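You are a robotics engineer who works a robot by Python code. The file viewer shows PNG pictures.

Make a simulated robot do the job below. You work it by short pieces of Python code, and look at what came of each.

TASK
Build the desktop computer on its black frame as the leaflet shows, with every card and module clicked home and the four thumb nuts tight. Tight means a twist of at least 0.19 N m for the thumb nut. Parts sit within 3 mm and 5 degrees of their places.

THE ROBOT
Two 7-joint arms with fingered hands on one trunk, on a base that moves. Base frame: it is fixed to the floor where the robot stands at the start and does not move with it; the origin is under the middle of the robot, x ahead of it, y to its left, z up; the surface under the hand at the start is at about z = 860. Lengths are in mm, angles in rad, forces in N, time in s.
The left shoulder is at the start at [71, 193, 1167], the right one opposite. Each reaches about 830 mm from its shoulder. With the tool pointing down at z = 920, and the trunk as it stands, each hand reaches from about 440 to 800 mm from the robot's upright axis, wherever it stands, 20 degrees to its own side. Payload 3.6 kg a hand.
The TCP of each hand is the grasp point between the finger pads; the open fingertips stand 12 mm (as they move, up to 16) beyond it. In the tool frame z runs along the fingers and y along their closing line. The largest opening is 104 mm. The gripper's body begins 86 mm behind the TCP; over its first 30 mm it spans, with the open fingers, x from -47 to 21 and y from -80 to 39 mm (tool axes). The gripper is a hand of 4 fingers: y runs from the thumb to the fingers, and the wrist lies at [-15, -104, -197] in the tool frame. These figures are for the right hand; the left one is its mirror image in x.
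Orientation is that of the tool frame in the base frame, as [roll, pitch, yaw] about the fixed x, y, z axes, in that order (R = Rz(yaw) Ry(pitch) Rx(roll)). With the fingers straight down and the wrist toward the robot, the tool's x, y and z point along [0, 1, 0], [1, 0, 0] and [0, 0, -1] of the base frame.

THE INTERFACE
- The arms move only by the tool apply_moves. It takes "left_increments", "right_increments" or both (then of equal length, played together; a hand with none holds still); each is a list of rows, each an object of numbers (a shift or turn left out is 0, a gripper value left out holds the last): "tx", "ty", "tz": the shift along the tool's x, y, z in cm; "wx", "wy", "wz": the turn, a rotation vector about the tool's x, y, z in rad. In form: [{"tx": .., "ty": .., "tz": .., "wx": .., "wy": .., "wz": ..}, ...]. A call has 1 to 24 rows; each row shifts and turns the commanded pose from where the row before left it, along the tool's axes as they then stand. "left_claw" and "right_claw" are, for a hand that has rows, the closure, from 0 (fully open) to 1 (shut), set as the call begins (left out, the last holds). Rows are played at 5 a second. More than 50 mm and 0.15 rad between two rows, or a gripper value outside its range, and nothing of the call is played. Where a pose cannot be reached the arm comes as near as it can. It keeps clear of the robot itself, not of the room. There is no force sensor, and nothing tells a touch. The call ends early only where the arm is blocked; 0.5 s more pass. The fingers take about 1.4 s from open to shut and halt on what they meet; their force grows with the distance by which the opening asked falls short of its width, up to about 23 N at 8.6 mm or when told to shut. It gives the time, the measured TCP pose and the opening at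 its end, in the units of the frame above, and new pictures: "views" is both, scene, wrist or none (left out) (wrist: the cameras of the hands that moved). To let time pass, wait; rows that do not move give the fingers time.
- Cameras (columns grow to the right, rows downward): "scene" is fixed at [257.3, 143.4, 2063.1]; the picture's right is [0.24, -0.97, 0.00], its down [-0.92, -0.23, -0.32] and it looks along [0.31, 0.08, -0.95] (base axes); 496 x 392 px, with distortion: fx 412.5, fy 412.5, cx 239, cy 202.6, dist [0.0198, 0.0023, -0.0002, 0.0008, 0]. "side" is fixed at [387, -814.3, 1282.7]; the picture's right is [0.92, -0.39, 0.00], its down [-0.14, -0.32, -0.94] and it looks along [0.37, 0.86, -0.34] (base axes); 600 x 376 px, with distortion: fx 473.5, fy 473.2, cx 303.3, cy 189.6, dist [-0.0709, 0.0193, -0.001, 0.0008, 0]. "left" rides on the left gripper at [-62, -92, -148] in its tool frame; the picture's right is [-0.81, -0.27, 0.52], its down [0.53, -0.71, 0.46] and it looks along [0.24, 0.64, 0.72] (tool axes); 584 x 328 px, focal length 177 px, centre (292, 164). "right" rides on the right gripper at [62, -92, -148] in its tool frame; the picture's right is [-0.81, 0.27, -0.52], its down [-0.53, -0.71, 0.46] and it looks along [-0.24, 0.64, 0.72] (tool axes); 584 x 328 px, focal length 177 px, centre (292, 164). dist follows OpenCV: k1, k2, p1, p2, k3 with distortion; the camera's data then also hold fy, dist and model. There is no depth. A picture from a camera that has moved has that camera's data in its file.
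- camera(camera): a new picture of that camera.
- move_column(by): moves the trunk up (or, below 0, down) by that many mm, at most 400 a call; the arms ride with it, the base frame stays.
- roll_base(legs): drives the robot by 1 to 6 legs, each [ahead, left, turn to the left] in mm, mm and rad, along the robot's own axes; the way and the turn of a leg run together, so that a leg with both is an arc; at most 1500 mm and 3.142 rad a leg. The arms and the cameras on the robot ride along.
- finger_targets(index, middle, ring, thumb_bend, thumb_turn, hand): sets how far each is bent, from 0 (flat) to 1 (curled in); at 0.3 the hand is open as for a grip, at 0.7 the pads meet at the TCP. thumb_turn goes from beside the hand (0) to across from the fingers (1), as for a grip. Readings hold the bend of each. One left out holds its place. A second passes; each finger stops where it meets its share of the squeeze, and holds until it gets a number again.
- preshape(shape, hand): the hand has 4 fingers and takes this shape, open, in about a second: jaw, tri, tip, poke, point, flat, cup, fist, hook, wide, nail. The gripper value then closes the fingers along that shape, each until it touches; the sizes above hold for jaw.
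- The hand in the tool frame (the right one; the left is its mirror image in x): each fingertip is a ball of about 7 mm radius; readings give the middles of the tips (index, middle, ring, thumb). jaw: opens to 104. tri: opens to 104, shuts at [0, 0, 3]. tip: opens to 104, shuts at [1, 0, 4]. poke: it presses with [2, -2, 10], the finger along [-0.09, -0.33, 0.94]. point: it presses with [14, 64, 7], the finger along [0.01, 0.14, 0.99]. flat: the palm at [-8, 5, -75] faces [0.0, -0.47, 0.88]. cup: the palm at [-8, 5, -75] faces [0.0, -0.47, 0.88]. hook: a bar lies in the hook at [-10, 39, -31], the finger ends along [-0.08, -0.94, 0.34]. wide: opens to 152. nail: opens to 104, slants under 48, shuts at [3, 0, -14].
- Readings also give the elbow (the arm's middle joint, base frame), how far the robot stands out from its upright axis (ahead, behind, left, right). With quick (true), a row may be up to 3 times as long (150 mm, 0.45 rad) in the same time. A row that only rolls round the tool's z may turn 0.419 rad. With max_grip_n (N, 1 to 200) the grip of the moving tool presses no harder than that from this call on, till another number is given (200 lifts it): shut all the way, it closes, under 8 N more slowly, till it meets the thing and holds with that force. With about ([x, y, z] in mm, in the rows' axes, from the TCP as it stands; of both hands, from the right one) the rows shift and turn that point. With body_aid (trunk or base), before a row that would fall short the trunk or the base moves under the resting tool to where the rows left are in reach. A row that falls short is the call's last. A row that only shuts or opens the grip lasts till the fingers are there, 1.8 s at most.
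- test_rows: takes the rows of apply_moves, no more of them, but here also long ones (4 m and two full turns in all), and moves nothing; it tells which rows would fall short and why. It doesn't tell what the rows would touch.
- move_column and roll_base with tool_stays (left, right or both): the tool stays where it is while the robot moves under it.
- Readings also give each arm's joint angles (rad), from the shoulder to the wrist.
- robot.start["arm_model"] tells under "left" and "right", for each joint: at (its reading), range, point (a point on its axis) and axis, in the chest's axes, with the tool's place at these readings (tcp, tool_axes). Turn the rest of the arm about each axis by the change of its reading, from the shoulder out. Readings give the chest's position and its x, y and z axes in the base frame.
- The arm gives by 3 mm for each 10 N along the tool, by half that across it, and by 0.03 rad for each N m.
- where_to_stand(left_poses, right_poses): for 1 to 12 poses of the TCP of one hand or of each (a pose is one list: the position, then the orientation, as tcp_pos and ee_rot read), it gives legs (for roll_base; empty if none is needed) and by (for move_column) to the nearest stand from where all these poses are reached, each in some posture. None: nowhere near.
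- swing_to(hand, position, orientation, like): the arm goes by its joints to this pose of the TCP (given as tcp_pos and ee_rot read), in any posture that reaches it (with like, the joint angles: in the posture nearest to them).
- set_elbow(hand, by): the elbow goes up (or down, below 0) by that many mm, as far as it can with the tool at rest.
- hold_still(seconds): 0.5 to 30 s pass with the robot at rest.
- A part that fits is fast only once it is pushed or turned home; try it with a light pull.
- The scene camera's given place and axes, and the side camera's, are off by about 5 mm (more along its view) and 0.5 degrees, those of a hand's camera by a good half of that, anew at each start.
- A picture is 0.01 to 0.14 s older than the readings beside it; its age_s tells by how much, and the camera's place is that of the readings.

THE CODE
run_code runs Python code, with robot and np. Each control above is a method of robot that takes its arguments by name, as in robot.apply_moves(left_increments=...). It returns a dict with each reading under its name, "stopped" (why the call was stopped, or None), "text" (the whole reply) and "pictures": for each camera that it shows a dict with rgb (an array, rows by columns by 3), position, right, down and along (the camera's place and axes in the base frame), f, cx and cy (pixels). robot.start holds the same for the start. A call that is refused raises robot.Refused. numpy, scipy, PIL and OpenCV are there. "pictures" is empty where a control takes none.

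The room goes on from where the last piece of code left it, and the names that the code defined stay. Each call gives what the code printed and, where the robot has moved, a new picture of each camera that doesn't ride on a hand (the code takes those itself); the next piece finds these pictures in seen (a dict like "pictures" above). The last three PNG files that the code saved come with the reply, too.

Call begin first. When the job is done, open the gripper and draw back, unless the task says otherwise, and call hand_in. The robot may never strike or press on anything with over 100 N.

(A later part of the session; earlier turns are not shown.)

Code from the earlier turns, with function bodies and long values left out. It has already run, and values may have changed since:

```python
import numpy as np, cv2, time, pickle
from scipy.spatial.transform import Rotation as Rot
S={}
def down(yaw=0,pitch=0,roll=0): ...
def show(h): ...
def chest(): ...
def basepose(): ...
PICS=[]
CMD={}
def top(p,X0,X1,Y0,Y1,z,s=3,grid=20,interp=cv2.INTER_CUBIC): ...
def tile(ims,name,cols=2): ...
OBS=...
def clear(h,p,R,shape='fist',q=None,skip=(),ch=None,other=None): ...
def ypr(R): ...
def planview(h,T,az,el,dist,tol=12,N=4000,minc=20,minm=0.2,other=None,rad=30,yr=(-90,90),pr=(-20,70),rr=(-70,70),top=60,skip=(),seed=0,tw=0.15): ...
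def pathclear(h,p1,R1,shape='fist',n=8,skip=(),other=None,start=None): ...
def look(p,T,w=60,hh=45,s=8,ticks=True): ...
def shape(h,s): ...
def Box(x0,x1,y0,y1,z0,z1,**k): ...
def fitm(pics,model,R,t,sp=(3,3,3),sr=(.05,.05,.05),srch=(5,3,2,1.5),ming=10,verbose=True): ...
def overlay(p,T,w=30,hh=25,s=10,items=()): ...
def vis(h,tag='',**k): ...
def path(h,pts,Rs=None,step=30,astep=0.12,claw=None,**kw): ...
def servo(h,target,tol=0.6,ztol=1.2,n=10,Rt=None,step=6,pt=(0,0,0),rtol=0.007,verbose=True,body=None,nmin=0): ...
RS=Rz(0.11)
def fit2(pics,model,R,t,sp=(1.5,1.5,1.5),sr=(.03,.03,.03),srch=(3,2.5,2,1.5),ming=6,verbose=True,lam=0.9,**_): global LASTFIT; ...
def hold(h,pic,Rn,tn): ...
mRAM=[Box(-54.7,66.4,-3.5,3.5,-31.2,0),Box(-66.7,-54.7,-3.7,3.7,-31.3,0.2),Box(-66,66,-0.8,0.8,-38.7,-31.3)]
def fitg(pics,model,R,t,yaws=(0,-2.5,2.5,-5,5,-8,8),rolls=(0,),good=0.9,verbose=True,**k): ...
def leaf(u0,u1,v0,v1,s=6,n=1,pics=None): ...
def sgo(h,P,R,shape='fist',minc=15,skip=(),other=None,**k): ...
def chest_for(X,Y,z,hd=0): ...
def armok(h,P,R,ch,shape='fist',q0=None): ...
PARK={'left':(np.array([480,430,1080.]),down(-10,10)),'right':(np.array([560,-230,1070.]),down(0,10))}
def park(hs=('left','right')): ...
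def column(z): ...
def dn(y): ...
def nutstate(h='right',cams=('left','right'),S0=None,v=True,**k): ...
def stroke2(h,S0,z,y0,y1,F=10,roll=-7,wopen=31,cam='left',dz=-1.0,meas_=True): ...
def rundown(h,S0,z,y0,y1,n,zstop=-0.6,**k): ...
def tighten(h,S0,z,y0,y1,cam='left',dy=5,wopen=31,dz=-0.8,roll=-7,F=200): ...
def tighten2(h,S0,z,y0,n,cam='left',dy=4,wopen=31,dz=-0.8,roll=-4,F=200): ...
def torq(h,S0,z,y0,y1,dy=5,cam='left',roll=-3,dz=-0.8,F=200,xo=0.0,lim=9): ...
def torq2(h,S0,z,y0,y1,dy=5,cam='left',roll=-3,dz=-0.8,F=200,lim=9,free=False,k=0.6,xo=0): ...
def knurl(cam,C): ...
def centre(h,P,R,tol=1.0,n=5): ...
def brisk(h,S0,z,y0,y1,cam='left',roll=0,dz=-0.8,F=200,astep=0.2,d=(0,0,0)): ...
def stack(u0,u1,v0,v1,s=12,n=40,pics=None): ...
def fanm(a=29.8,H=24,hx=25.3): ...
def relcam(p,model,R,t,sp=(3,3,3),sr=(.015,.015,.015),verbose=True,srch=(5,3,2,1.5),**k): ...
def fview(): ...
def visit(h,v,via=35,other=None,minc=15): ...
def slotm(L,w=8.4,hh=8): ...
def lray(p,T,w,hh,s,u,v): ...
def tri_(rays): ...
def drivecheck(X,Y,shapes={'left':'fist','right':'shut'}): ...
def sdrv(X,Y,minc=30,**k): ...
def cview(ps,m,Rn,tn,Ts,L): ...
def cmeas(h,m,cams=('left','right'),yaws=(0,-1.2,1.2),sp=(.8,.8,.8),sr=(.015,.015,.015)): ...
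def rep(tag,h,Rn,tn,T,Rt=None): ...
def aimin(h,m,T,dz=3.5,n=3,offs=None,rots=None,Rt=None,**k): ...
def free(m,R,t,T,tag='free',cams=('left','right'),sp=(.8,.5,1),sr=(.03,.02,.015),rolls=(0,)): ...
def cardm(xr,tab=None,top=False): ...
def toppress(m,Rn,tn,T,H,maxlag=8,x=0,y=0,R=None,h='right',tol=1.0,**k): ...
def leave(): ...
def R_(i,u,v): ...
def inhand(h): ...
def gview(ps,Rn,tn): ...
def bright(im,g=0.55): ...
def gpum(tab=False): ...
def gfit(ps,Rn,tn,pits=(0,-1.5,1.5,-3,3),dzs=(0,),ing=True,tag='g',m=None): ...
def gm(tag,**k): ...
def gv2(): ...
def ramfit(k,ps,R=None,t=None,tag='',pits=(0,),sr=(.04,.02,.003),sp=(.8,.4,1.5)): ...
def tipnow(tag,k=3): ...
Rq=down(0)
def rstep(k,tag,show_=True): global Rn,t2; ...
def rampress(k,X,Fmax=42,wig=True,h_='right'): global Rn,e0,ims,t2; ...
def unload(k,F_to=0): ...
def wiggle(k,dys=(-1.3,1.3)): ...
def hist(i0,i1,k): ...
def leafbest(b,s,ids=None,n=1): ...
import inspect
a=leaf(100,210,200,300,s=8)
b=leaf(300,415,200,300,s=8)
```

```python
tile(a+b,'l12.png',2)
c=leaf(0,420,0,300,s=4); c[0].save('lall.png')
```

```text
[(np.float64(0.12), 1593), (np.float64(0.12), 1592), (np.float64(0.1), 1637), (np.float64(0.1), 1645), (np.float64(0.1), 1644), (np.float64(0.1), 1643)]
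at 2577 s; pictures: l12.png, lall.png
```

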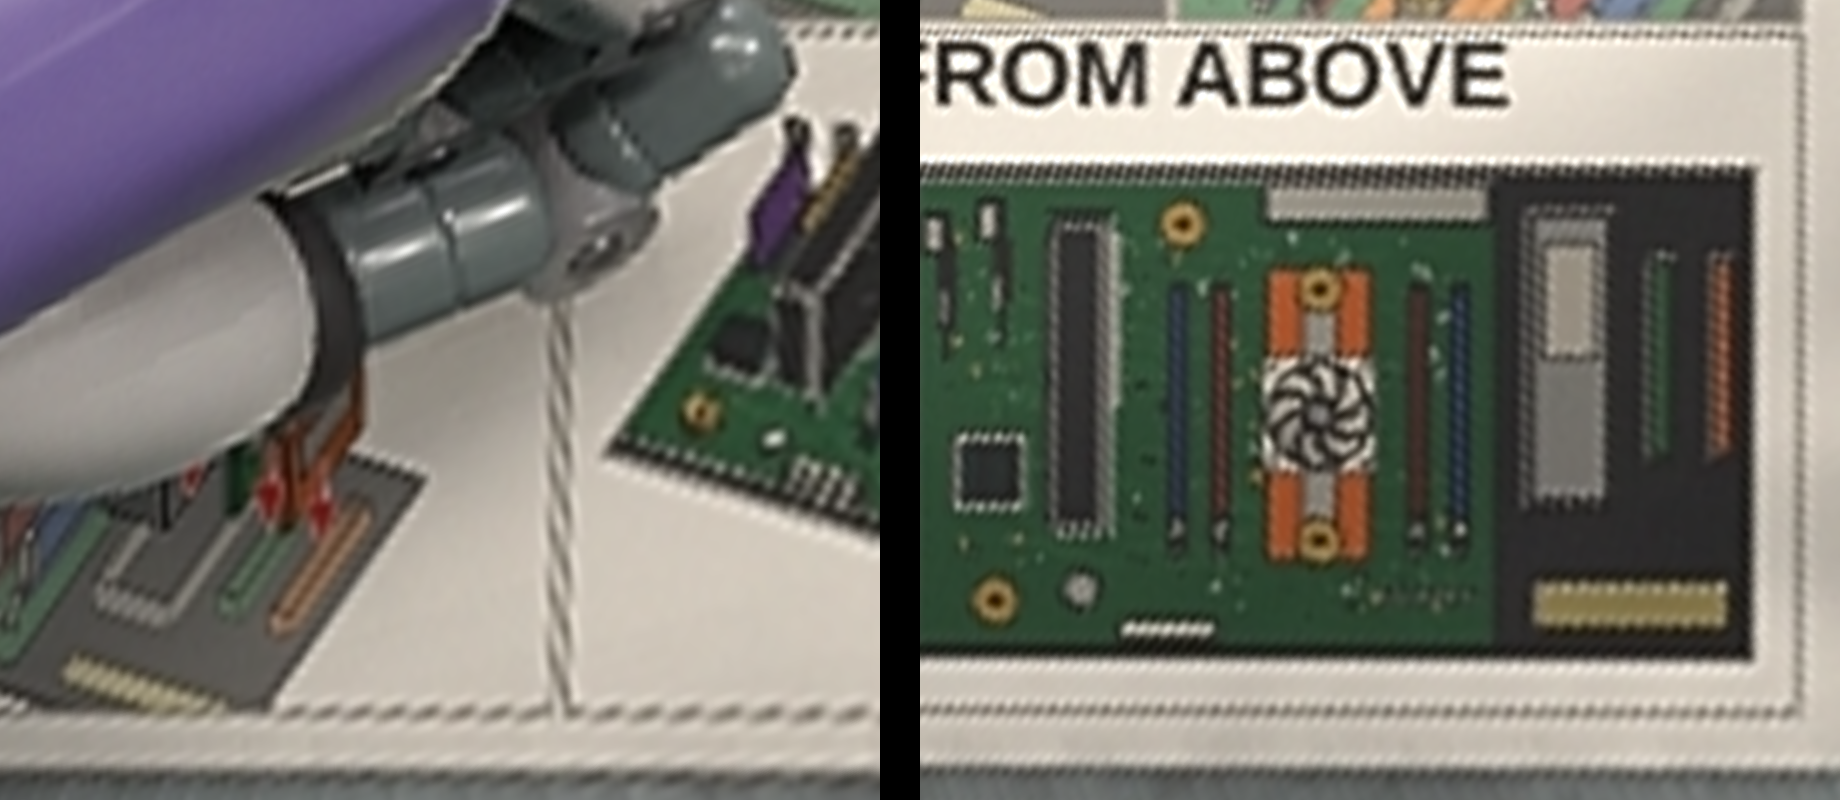

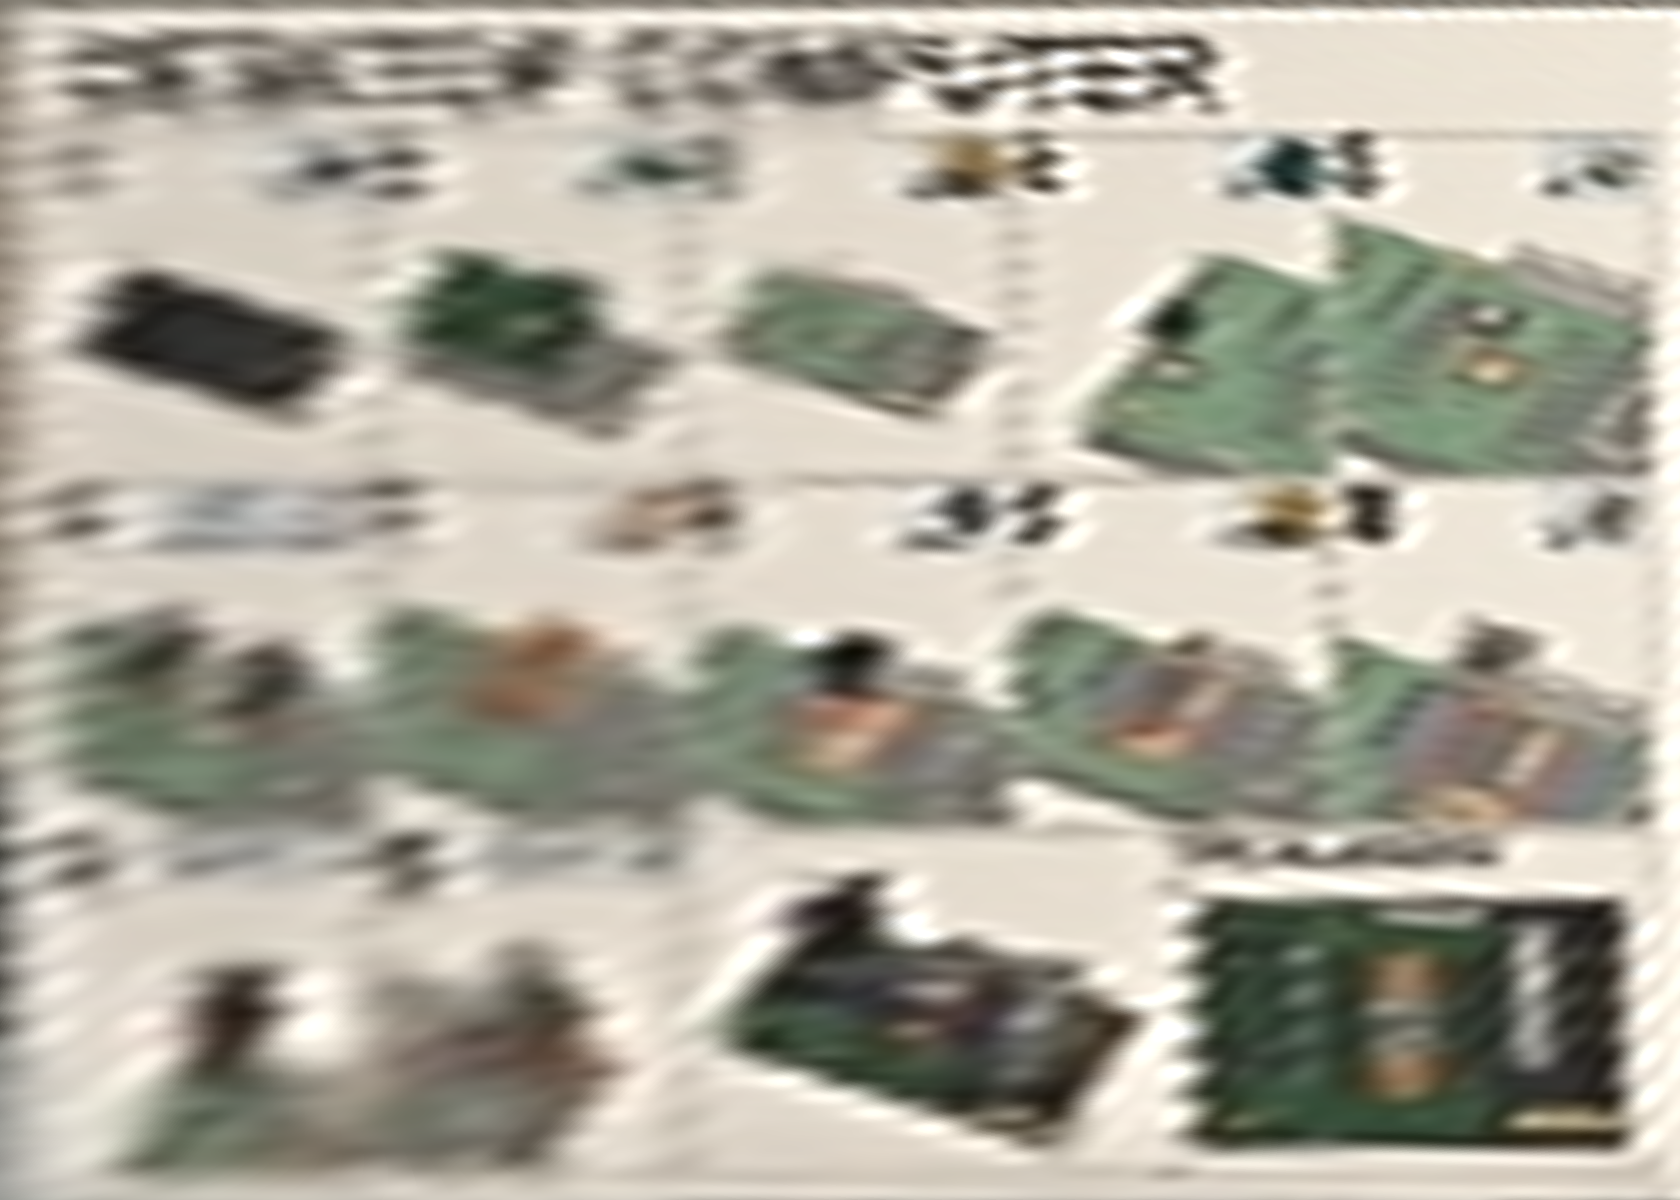

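```python
ids={p['id']:p for p in PICS}
L=[]
for i in [1519,49,50]:
    try: L+=leaf(100,210,200,300,s=8,pics=[ids[i]])
    except Exception as e: print(i,e)
L+=leaf(200,310,200,300,s=8)
tile(L,'l12.png',2)
```

```text
[(np.float64(0.73), 1519)]
[(np.float64(0.72), 49)]
[(np.float64(0.72), 50)]
[(np.float64(0.88), 270), (np.float64(0.88), 267), (np.float64(0.87), 273), (np.float64(0.87), 264), (np.float64(0.87), 263), (np.float64(0.87), 266)]
at 2577 s; pictures: l12.png
```

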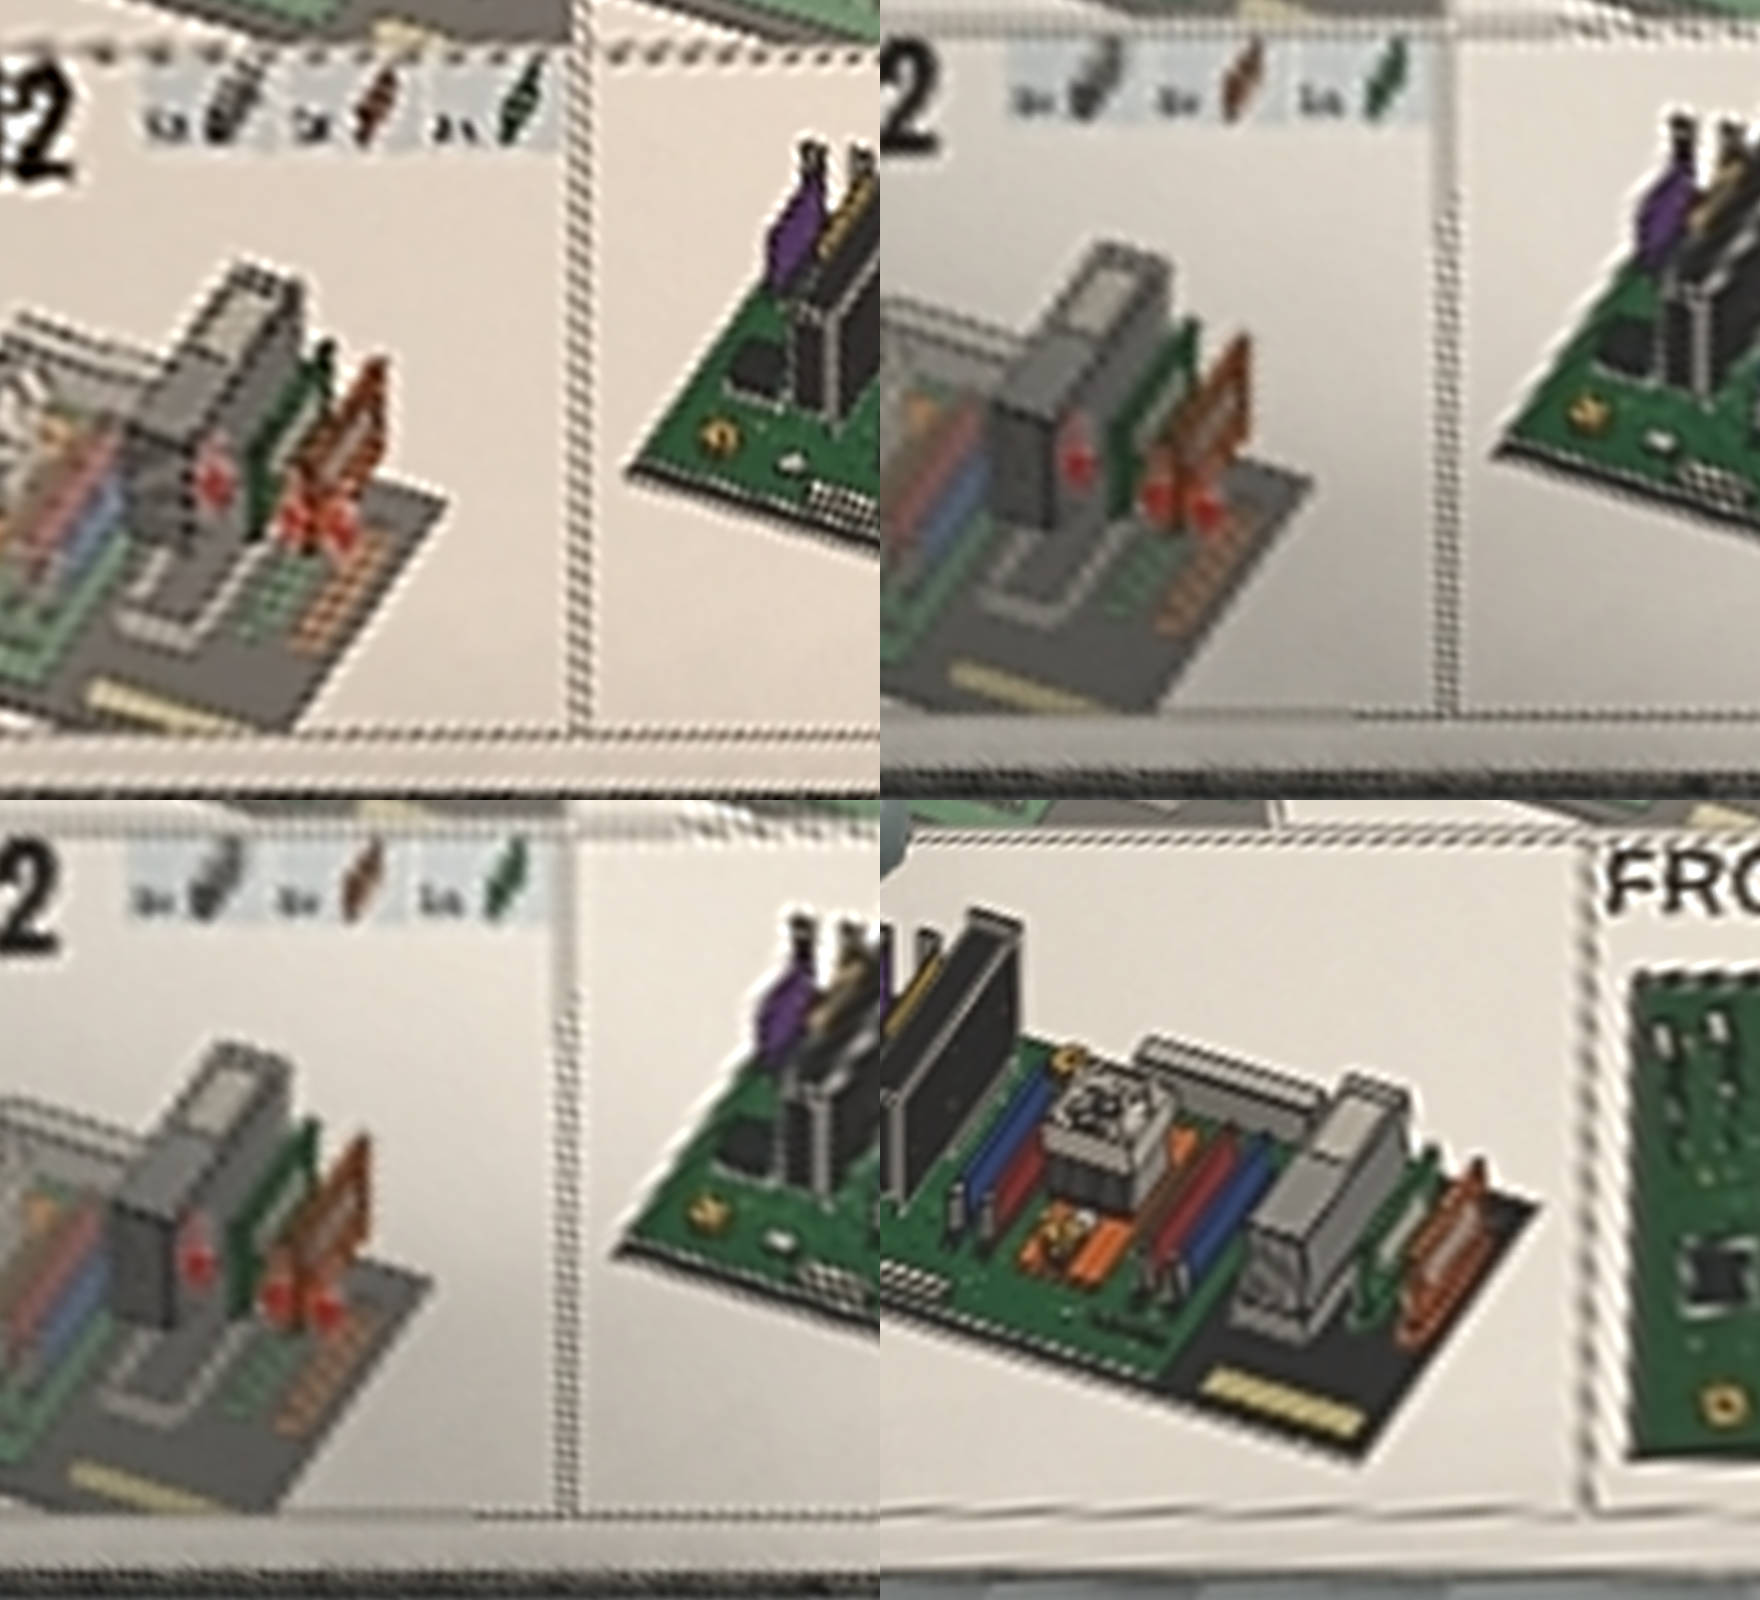

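```python
h='right'
path(h,[[622,22,952],[622,5,990],[610,-20,1030]],[Rq]*3,step=12)
show(h)
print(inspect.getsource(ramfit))
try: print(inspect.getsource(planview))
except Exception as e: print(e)
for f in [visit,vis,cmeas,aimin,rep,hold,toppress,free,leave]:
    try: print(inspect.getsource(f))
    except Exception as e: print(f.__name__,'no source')
```

```text
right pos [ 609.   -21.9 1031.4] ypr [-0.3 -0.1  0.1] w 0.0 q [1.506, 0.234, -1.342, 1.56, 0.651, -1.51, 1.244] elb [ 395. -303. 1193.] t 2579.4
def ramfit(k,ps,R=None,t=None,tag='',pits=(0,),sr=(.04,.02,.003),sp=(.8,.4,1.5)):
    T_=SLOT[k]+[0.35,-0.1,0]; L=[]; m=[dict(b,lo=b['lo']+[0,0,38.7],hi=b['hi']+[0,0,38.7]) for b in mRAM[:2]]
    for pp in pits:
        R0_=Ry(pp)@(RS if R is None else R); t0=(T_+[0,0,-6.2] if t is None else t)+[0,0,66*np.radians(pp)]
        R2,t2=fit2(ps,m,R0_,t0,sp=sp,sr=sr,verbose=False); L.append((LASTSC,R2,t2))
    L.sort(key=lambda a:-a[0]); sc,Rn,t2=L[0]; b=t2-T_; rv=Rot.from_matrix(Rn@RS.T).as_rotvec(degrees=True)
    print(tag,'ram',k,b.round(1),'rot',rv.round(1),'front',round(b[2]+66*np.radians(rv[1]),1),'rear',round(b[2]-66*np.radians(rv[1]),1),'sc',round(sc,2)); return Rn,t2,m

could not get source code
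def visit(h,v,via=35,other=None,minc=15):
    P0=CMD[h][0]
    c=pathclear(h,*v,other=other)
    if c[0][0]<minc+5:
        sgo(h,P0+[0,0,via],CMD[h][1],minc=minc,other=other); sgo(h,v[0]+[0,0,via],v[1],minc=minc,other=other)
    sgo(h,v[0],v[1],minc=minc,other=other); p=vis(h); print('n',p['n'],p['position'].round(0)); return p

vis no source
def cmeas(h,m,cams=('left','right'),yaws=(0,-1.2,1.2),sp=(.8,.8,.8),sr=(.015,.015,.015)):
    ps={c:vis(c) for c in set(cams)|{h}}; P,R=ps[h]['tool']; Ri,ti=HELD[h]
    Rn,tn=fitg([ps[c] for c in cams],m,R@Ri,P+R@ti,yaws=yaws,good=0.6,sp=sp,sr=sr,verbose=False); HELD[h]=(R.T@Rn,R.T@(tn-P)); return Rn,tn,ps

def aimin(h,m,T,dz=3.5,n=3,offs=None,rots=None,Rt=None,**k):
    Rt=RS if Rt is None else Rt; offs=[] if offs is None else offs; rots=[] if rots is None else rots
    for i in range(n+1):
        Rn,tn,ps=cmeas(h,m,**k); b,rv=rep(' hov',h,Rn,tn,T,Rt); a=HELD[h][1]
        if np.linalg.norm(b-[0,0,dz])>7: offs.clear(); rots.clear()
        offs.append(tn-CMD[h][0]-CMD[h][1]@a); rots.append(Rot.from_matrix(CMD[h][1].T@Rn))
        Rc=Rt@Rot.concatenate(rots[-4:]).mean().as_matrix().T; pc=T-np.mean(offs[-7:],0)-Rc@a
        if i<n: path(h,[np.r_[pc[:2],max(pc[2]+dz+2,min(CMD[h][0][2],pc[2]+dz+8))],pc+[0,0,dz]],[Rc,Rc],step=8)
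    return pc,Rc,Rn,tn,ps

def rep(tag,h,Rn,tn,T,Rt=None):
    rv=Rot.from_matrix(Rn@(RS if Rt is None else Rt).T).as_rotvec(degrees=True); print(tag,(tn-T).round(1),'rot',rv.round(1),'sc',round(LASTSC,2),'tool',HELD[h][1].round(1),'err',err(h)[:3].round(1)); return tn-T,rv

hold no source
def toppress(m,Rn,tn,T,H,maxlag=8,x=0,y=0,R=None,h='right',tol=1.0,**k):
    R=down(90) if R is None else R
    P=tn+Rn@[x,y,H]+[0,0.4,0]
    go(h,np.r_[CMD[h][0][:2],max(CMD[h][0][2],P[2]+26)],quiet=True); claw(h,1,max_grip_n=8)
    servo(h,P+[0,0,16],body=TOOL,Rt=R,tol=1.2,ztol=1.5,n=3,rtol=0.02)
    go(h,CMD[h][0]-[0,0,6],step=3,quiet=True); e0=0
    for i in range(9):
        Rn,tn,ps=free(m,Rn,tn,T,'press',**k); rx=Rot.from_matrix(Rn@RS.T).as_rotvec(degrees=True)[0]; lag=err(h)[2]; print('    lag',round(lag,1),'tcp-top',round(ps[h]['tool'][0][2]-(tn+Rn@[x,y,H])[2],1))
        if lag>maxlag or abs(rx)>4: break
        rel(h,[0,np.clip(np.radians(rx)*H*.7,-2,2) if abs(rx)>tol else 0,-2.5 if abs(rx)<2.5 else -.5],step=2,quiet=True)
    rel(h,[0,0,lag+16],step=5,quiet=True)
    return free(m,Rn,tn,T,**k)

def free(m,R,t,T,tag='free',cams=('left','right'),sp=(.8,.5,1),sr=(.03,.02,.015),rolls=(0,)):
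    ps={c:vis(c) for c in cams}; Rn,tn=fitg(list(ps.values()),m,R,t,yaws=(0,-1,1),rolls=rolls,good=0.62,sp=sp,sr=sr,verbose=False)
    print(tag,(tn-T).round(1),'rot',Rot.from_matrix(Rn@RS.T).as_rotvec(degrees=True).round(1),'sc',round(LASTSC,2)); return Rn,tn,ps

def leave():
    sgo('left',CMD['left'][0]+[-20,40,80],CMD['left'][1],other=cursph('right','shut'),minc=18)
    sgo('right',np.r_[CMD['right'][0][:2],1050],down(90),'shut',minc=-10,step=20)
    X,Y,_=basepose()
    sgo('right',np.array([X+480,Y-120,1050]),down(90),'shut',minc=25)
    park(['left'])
at 2579 s; pictures: scene, side
```

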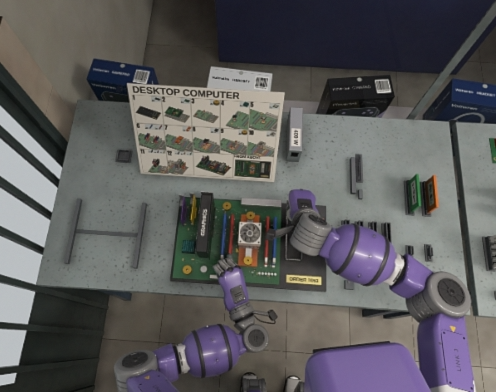

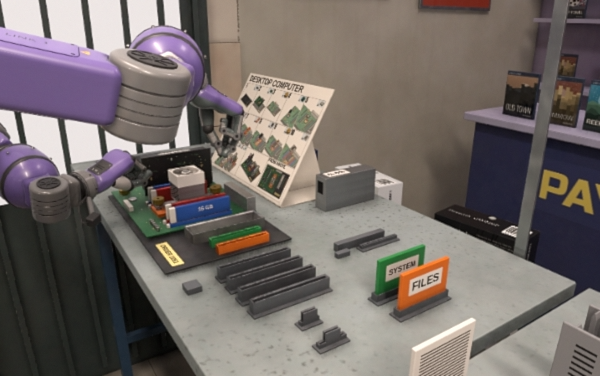

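```python
Rl=CMD['left'][1]
pA=vis('left')
sgo('left',np.array([484,164,971.]),Rl,minc=-5,step=10); pB=vis('left')
sgo('left',np.array([480,200,1020.]),Rl,minc=0,step=15); pC=vis('left')
pr=vis('right')
for k in range(4):
    ramfit(k,[pA,pB,pC,pr],tag='all',pits=(0,))
tile([look(pC,[560,87,915],110,75,4),look(pr,[560,87,915],110,75,4)],'a.png',2)
```

```text
all ram 0 [ 0.3  0.1 -5.8] rot [ 0.4 -0.1  0.1] front -5.9 rear -5.7 sc 0.51
all ram 1 [-0.   0.5 -6. ] rot [ 0.5 -0.  -0. ] front -6.0 rear -6.0 sc 0.58
all ram 2 [-0.   0.4 -5.9] rot [-2. -0. -0.] front -6.0 rear -5.9 sc 0.55
all ram 3 [-0.1  0.7 -6. ] rot [-1.6  0.1  0.1] front -5.9 rear -6.1 sc 0.71
at 2582 s; pictures: scene, side, a.png
```

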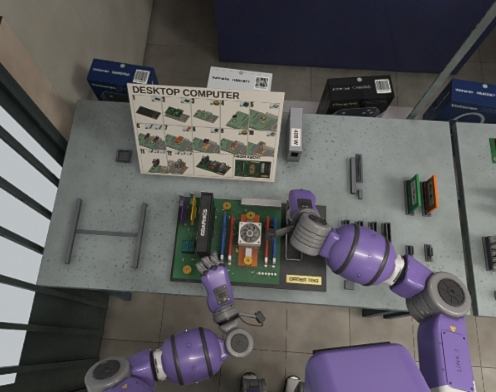

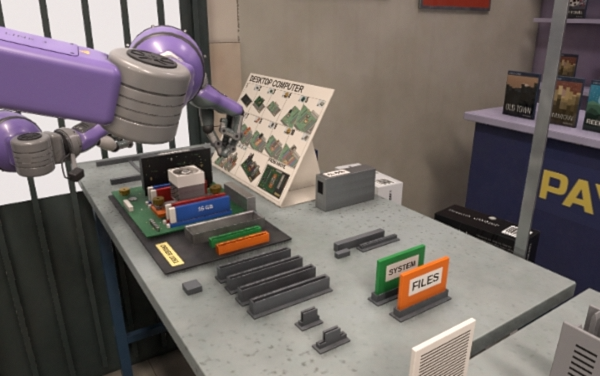

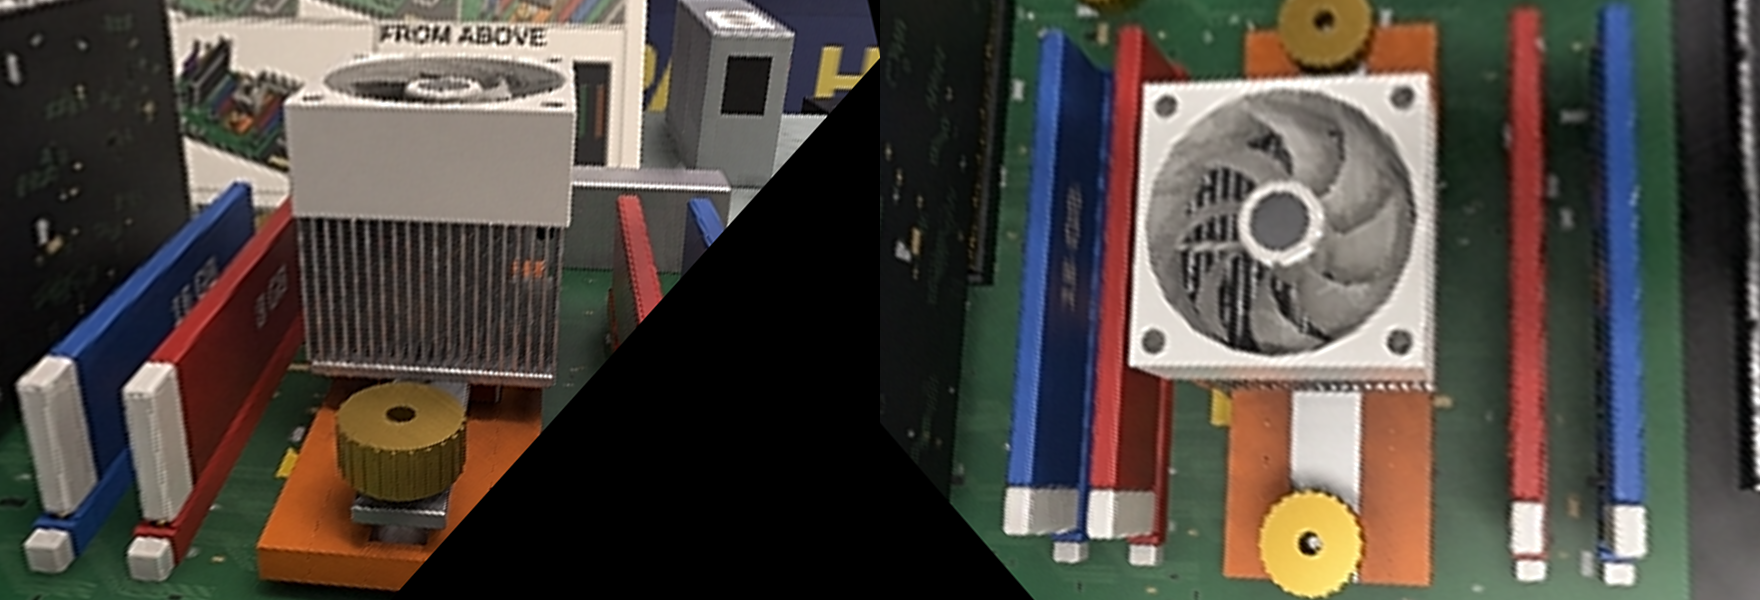

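```python
sgo('left',np.array([520,330,1050.]),Rl,minc=10)
park(['left'])
print(basepose(),chest()[0], S['right_shape'],S['left_shape'])
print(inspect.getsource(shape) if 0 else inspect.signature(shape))
shape('right','fist')
v=planview('right',np.array([600,-75,880.]),180,80,(150,200),rad=110,minc=25)
print(v[0],ypr(v[1]))
pb=visit('right',v)
top(pb,500,700,-150,0,885,s=6).save('a.png')
```

```text
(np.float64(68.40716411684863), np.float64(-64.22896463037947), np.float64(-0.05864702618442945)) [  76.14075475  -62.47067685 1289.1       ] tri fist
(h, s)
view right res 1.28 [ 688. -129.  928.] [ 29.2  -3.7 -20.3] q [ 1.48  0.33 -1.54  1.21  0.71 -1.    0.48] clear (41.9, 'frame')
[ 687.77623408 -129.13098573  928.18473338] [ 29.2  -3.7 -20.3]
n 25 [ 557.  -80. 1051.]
at 2589 s; pictures: scene, side, a.png
```

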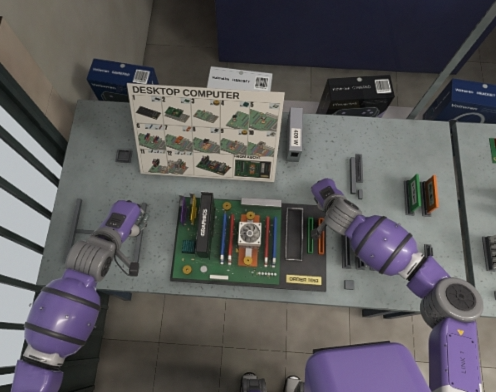

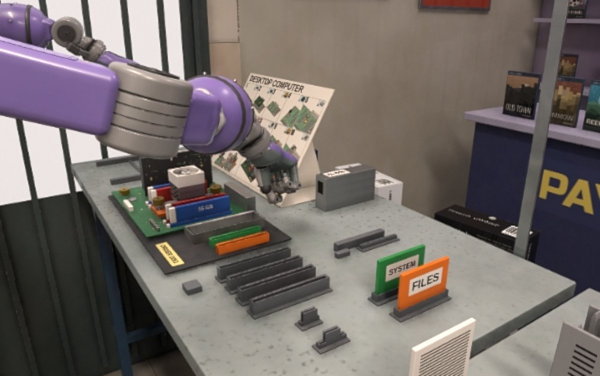

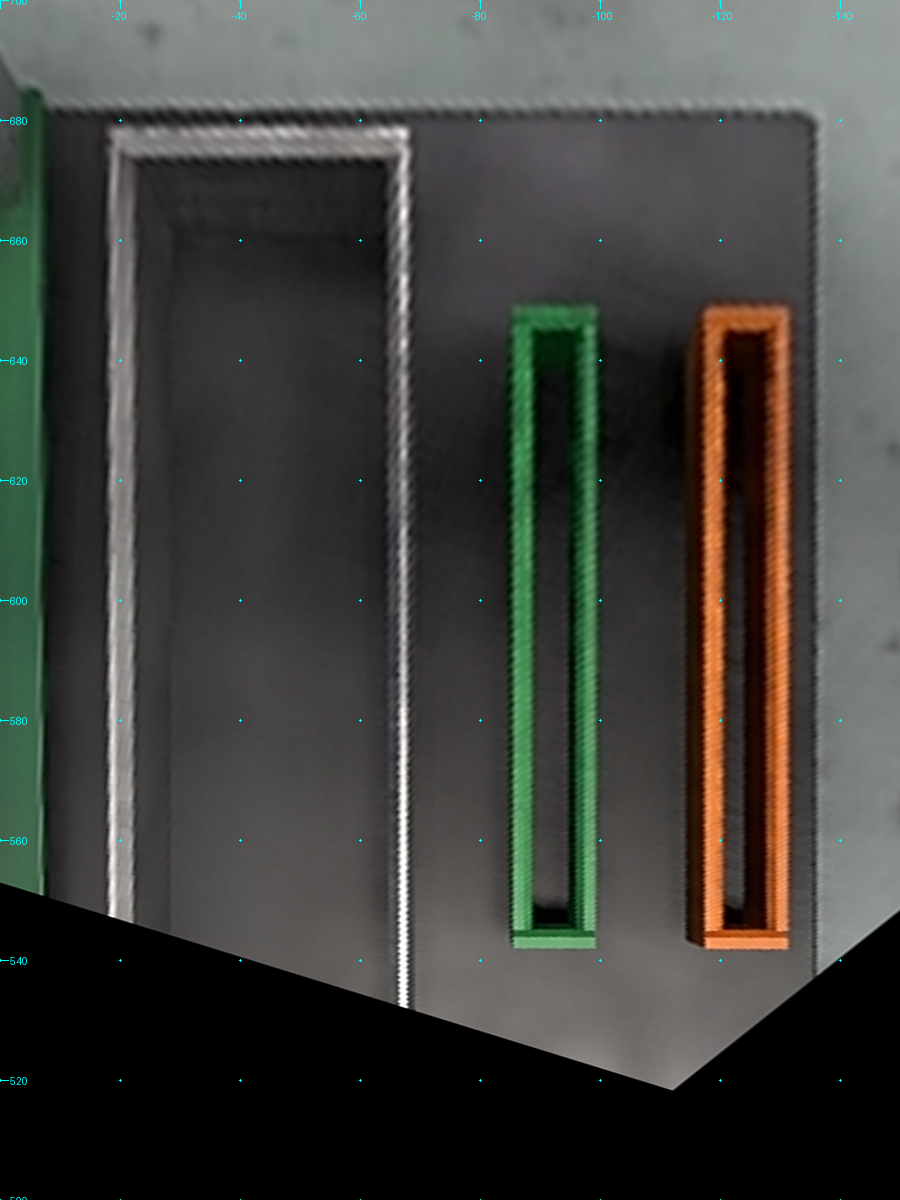

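```python
BV=[pb]
for T_,az,el,d in [([590,-70,880.],180,55,(170,230)),([590,-75,880.],250,45,(160,230)),([580,-80,880.],205,28,(170,240))]:
    try:
        v=planview('right',np.array(T_),az,el,d,rad=100,minc=28)
        BV.append(visit('right',v))
    except Exception as e: print(az,el,repr(e))
tile([look(p,[595,-75,880],110,75,4) for p in BV],'a.png',2)
```

```text
view right res 1.25 [ 653. -121.  955.] [ 42.    7.6 -41. ] q [ 1.45  0.46 -1.68  1.65  0.14 -1.1   0.71] clear (63.1, 'frame')
n 72 [ 481.  -86. 1011.]
view right res 1.33 [670. -61. 944.] [ 85.2  31.5 -23. ] q [ 1.56  0.44 -1.96  1.04  0.38  0.52  0.66] clear (55.5, 'ramR')
n 8 [ 545. -191.  987.]
view right res 1.24 [ 626. -160.  954.] [ 40.1  44.6 -25.2] q [ 0.38  0.37 -0.43  1.76 -0.05 -0.27  0.14] clear (57.4, 'frame')
n 23 [ 440. -161.  962.]
at 2595 s; pictures: scene, side, a.png
```

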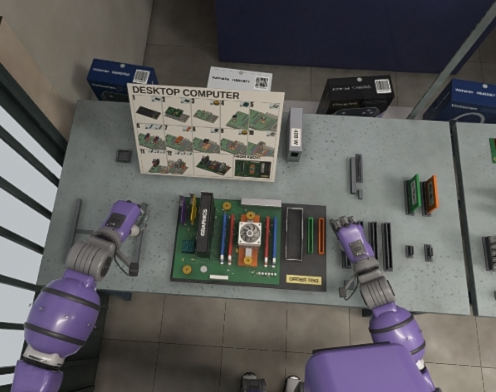

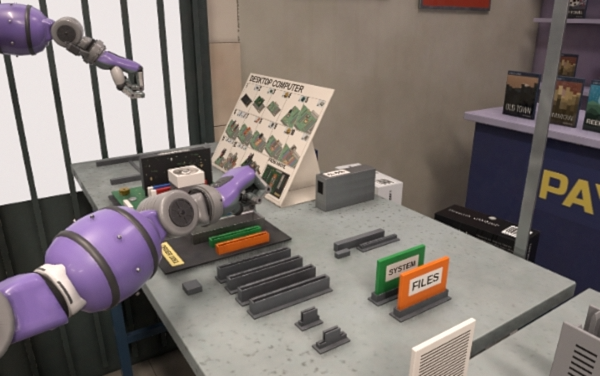

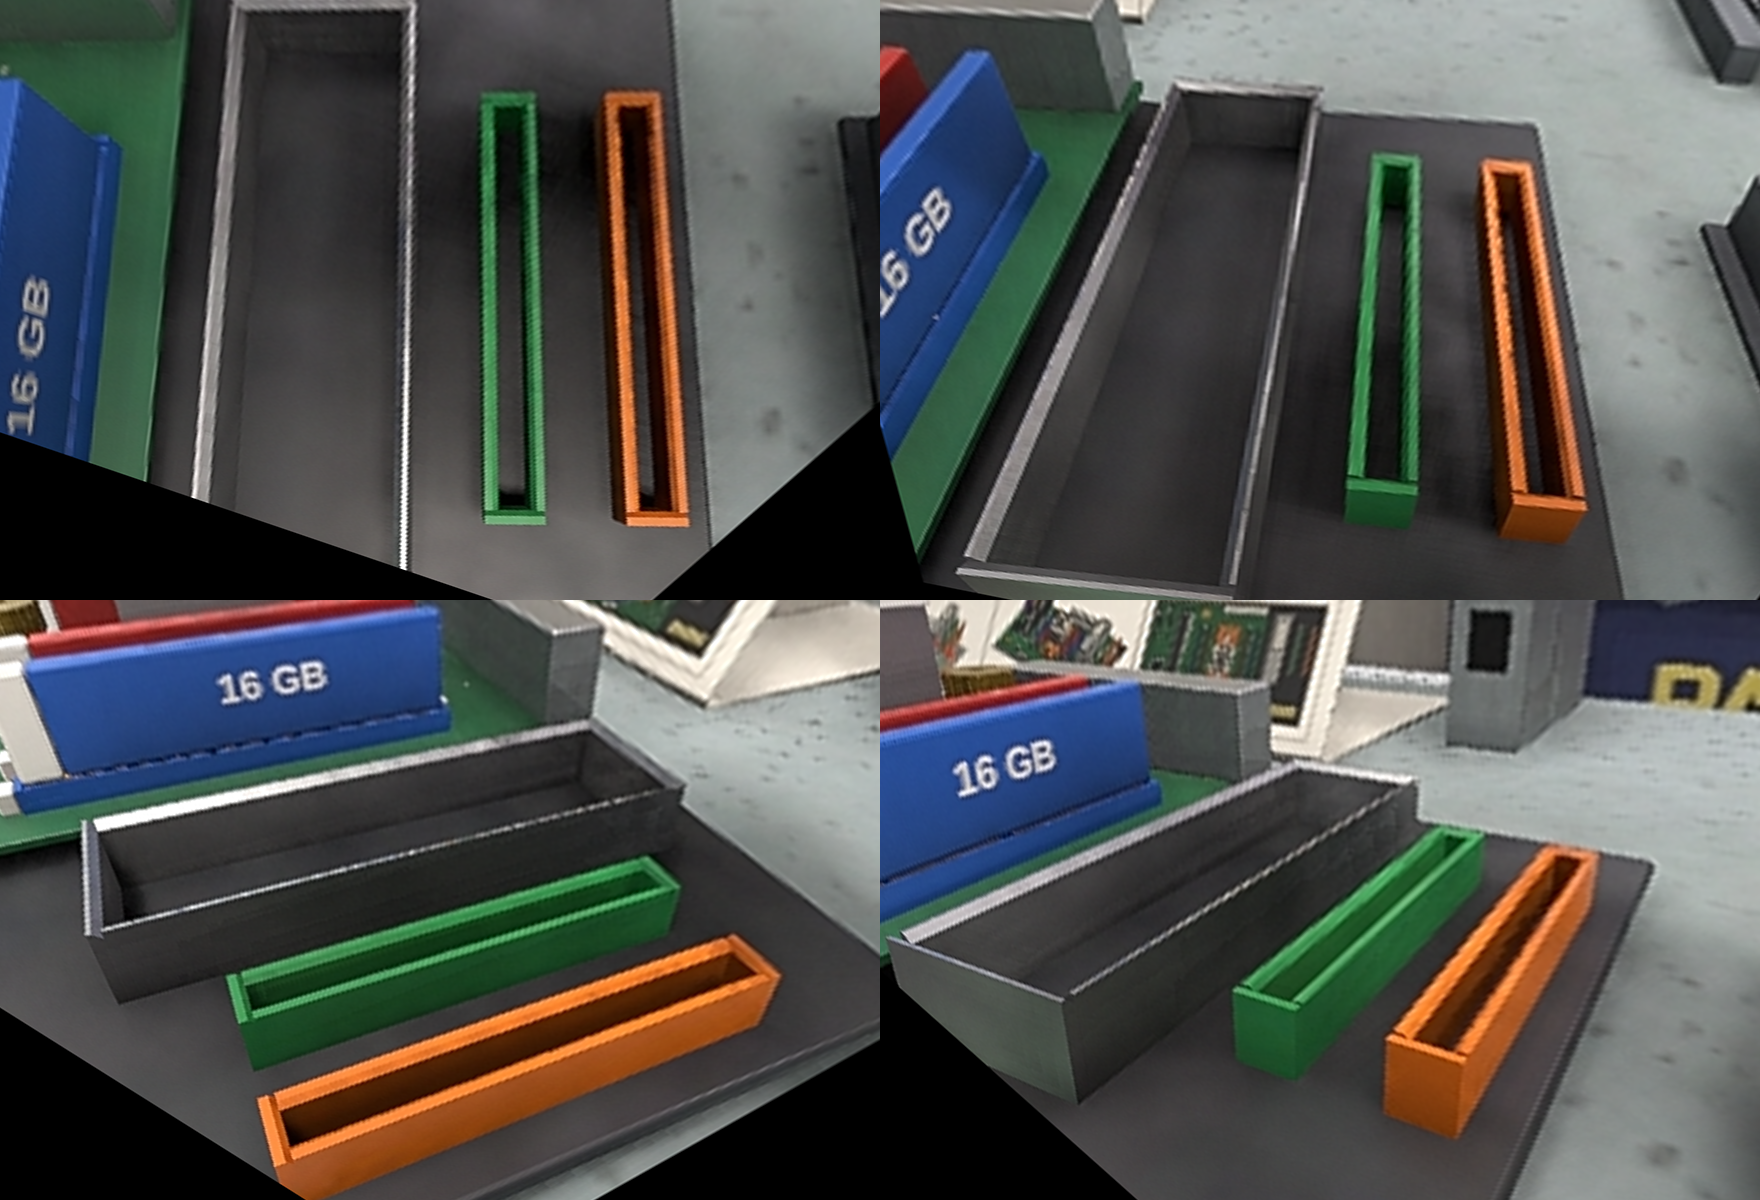

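```python
T0=[595,-75,880]
def tr(d): return tri_([lray(BV[i],T0,110,75,4,u,v) for i,(u,v) in d.items()])
C={'bRL':{1:(292,80),2:(591,118),3:(408,162)},'bRR':{1:(443,88),2:(684,186),3:(536,178)},'bFL':{1:(78,572),2:(83,222),3:(8,340)},'bFR':{2:(87,337),3:(185,402)},
'gRL':{0:(481,93),1:(492,155),2:(647,255),3:(556,227)},'gRR':{0:(536,93),1:(540,157),2:(680,287),3:(603,233)},'gFL':{0:(484,524),1:(466,489),2:(226,377),3:(353,391)},'gFR':{0:(545,524),1:(537,494),2:(237,424),3:(418,408)},
'oRL':{0:(603,92),1:(602,160),2:(734,335),3:(668,245)},'oRR':{0:(660,92),1:(651,162),2:(780,375),3:(719,252)},'oFL':{0:(626,525),1:(631,504),2:(258,498),3:(505,437)},'oFR':{0:(689,525),1:(706,509),2:(274,565),3:(581,458)},
'bBot':{2:(119,403),3:(200,503)},'gBot':{1:(532,528),2:(253,470),3:(417,480)}}
for k,d in C.items(): print(k,tr(d))
print(ypr(RS), RS.round(4))
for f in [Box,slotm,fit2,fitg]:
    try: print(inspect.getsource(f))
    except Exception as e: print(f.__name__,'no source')
print(mRAM)
```

```text
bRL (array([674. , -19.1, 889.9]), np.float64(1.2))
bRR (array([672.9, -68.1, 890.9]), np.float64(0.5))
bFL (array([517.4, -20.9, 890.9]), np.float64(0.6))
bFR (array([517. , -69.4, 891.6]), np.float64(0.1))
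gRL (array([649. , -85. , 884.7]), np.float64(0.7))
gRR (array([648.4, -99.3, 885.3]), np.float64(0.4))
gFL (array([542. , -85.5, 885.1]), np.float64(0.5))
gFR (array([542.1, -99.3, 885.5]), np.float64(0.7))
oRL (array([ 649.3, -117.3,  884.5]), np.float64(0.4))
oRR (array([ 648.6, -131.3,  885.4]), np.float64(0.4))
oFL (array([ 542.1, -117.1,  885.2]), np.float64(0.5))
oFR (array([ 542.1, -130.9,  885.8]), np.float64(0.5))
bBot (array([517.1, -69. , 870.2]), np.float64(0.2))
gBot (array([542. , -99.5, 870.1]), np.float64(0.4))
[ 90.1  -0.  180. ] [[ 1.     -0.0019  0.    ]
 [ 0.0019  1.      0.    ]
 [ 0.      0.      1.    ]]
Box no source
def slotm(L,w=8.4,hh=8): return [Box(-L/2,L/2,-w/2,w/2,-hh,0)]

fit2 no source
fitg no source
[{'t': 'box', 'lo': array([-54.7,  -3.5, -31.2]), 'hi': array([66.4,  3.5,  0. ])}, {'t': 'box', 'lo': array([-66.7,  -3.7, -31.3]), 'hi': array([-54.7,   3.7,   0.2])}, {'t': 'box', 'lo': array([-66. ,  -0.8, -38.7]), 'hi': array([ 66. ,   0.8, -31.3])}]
at 2595 s; pictures: none, as the robot has not moved
```

```python
msl=[Box(-53.5,53.5,-7,7,-15,0)]
DS={}
for k,y in (('g',-92.3),('o',-124.2)):
    R_,t_=fit2(BV,msl,RS,np.array([595.4,y,885.1]),sp=(1,1,1),sr=(.003,.003,.01)); DS[k]=t_; print(k,t_.round(2),Rot.from_matrix(R_@RS.T).as_rotvec(degrees=True).round(2),LASTSC)
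mbay=[Box(-78.3,78.3,-24.4,24.4,-21,0)]
Rb,tb=fitm(BV,mbay,RS,np.array([595.3,-44.4,891.]),sp=(1,1,1),sr=(.003,.003,.01),srch=(2.5,2,1.5)); print(tb,Rot.from_matrix(Rb@RS.T).as_rotvec(degrees=True).round(2))
tile([overlay(p,[595,-75,880],110,75,4,[(msl,RS,DS['g']),(msl,RS,DS['o']),(mbay,Rb,tb)]) for p in BV],'a.png',2)
for X,Y,z in [(171,-330,1290),(171,-300,1290),(171,-300,1240),(150,-300,1190)]:
    ch=chest_for(X,Y,z)
    print(X,Y,z,[armok('right',np.array(P,float),down(90),ch,'shut') for P in ([742,-403,935],[742,-455,935],[742,-403,1030])])
```

```text
fit [595.74 -92.15 885.06] rot [ 0. -0. -0.] n [301, 222, 303, 308] inl 0.5
g [595.74 -92.15 885.06] [-0.04 -0.01 -0.08] 0.5414225941422595
fit [ 595.68 -124.29  885.19] rot [-0.  -0.1 -0.1] n [303, 291, 233, 274] inl 0.48
o [ 595.68 -124.29  885.19] [-0.07 -0.08 -0.14] 0.43457943925233644
fit [596.1  -43.78 890.43] rot [-0.2  0.  -0.2] n [304, 371, 380, 402] inl 0.63
[596.10456219 -43.77557258 890.42866591] [-0.25  0.03 -0.33]
171 -330 1290 [(np.float64(0.0), np.float64(0.73), (-17.0, 'drives'), array([ 489., -599., 1192.]), array([ 1.51,  0.34, -1.41,  0.77,  1.96, -1.17, -1.33])), (np.float64(0.0), np.float64(0.72), (-17.0, 'drives'), array([ 482., -624., 1196.]), array([ 1.52,  0.42, -1.43,  0.76,  2.02, -1.21, -1.43])), (np.float64(0.0), np.float64(0.7), (78.0, 'drives'), array([ 491., -621., 1225.]), array([ 1.6 ,  0.41, -1.27,  0.95,  1.86, -1.31, -1.14]))]
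171 -300 1290 [(np.float64(0.0), np.float64(0.73), (-17.0, 'drives'), array([ 485., -585., 1195.]), array([ 1.51,  0.39, -1.42,  0.77,  1.99, -1.19, -1.39])), (np.float64(0.0), np.float64(0.69), (-17.0, 'drives'), array([ 479., -605., 1199.]), array([ 1.52,  0.46, -1.44,  0.72,  2.05, -1.24, -1.49])), (np.float64(0.0), np.float64(0.68), (78.0, 'drives'), array([ 485., -607., 1227.]), array([ 1.61,  0.46, -1.28,  0.95,  1.89, -1.33, -1.19]))]
171 -300 1240 [(np.float64(0.0), np.float64(0.76), (-17.0, 'drives'), array([ 492., -623., 1149.]), array([ 1.62,  0.52, -1.27,  1.06,  1.85, -1.25, -1.17])), (np.float64(0.0), np.float64(0.71), (-17.0, 'drives'), array([ 482., -646., 1155.]), array([ 1.63,  0.6 , -1.29,  1.03,  1.91, -1.29, -1.27])), (np.float64(0.0), np.float64(0.58), (78.0, 'drives'), array([ 498., -627., 1180.]), array([ 1.72,  0.53, -1.13,  1.13,  1.8 , -1.43, -1.03]))]
150 -300 1190 [(np.float64(0.0), np.float64(0.63), (-17.0, 'drives'), array([ 492., -622., 1109.]), array([ 1.75,  0.51, -1.14,  1.09,  1.78, -1.37, -1.09])), (np.float64(0.0), np.float64(0.59), (-17.0, 'drives'), array([ 481., -646., 1114.]), array([ 1.75,  0.6 , -1.15,  1.06,  1.83, -1.42, -1.19])), (np.float64(0.0), np.float64(0.45), (72.4, 'next'), array([ 502., -616., 1144.]), array([ 1.86,  0.49, -1.02,  1.09,  1.75, -1.55, -0.98]))]
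at 2595 s; pictures: a.png
```

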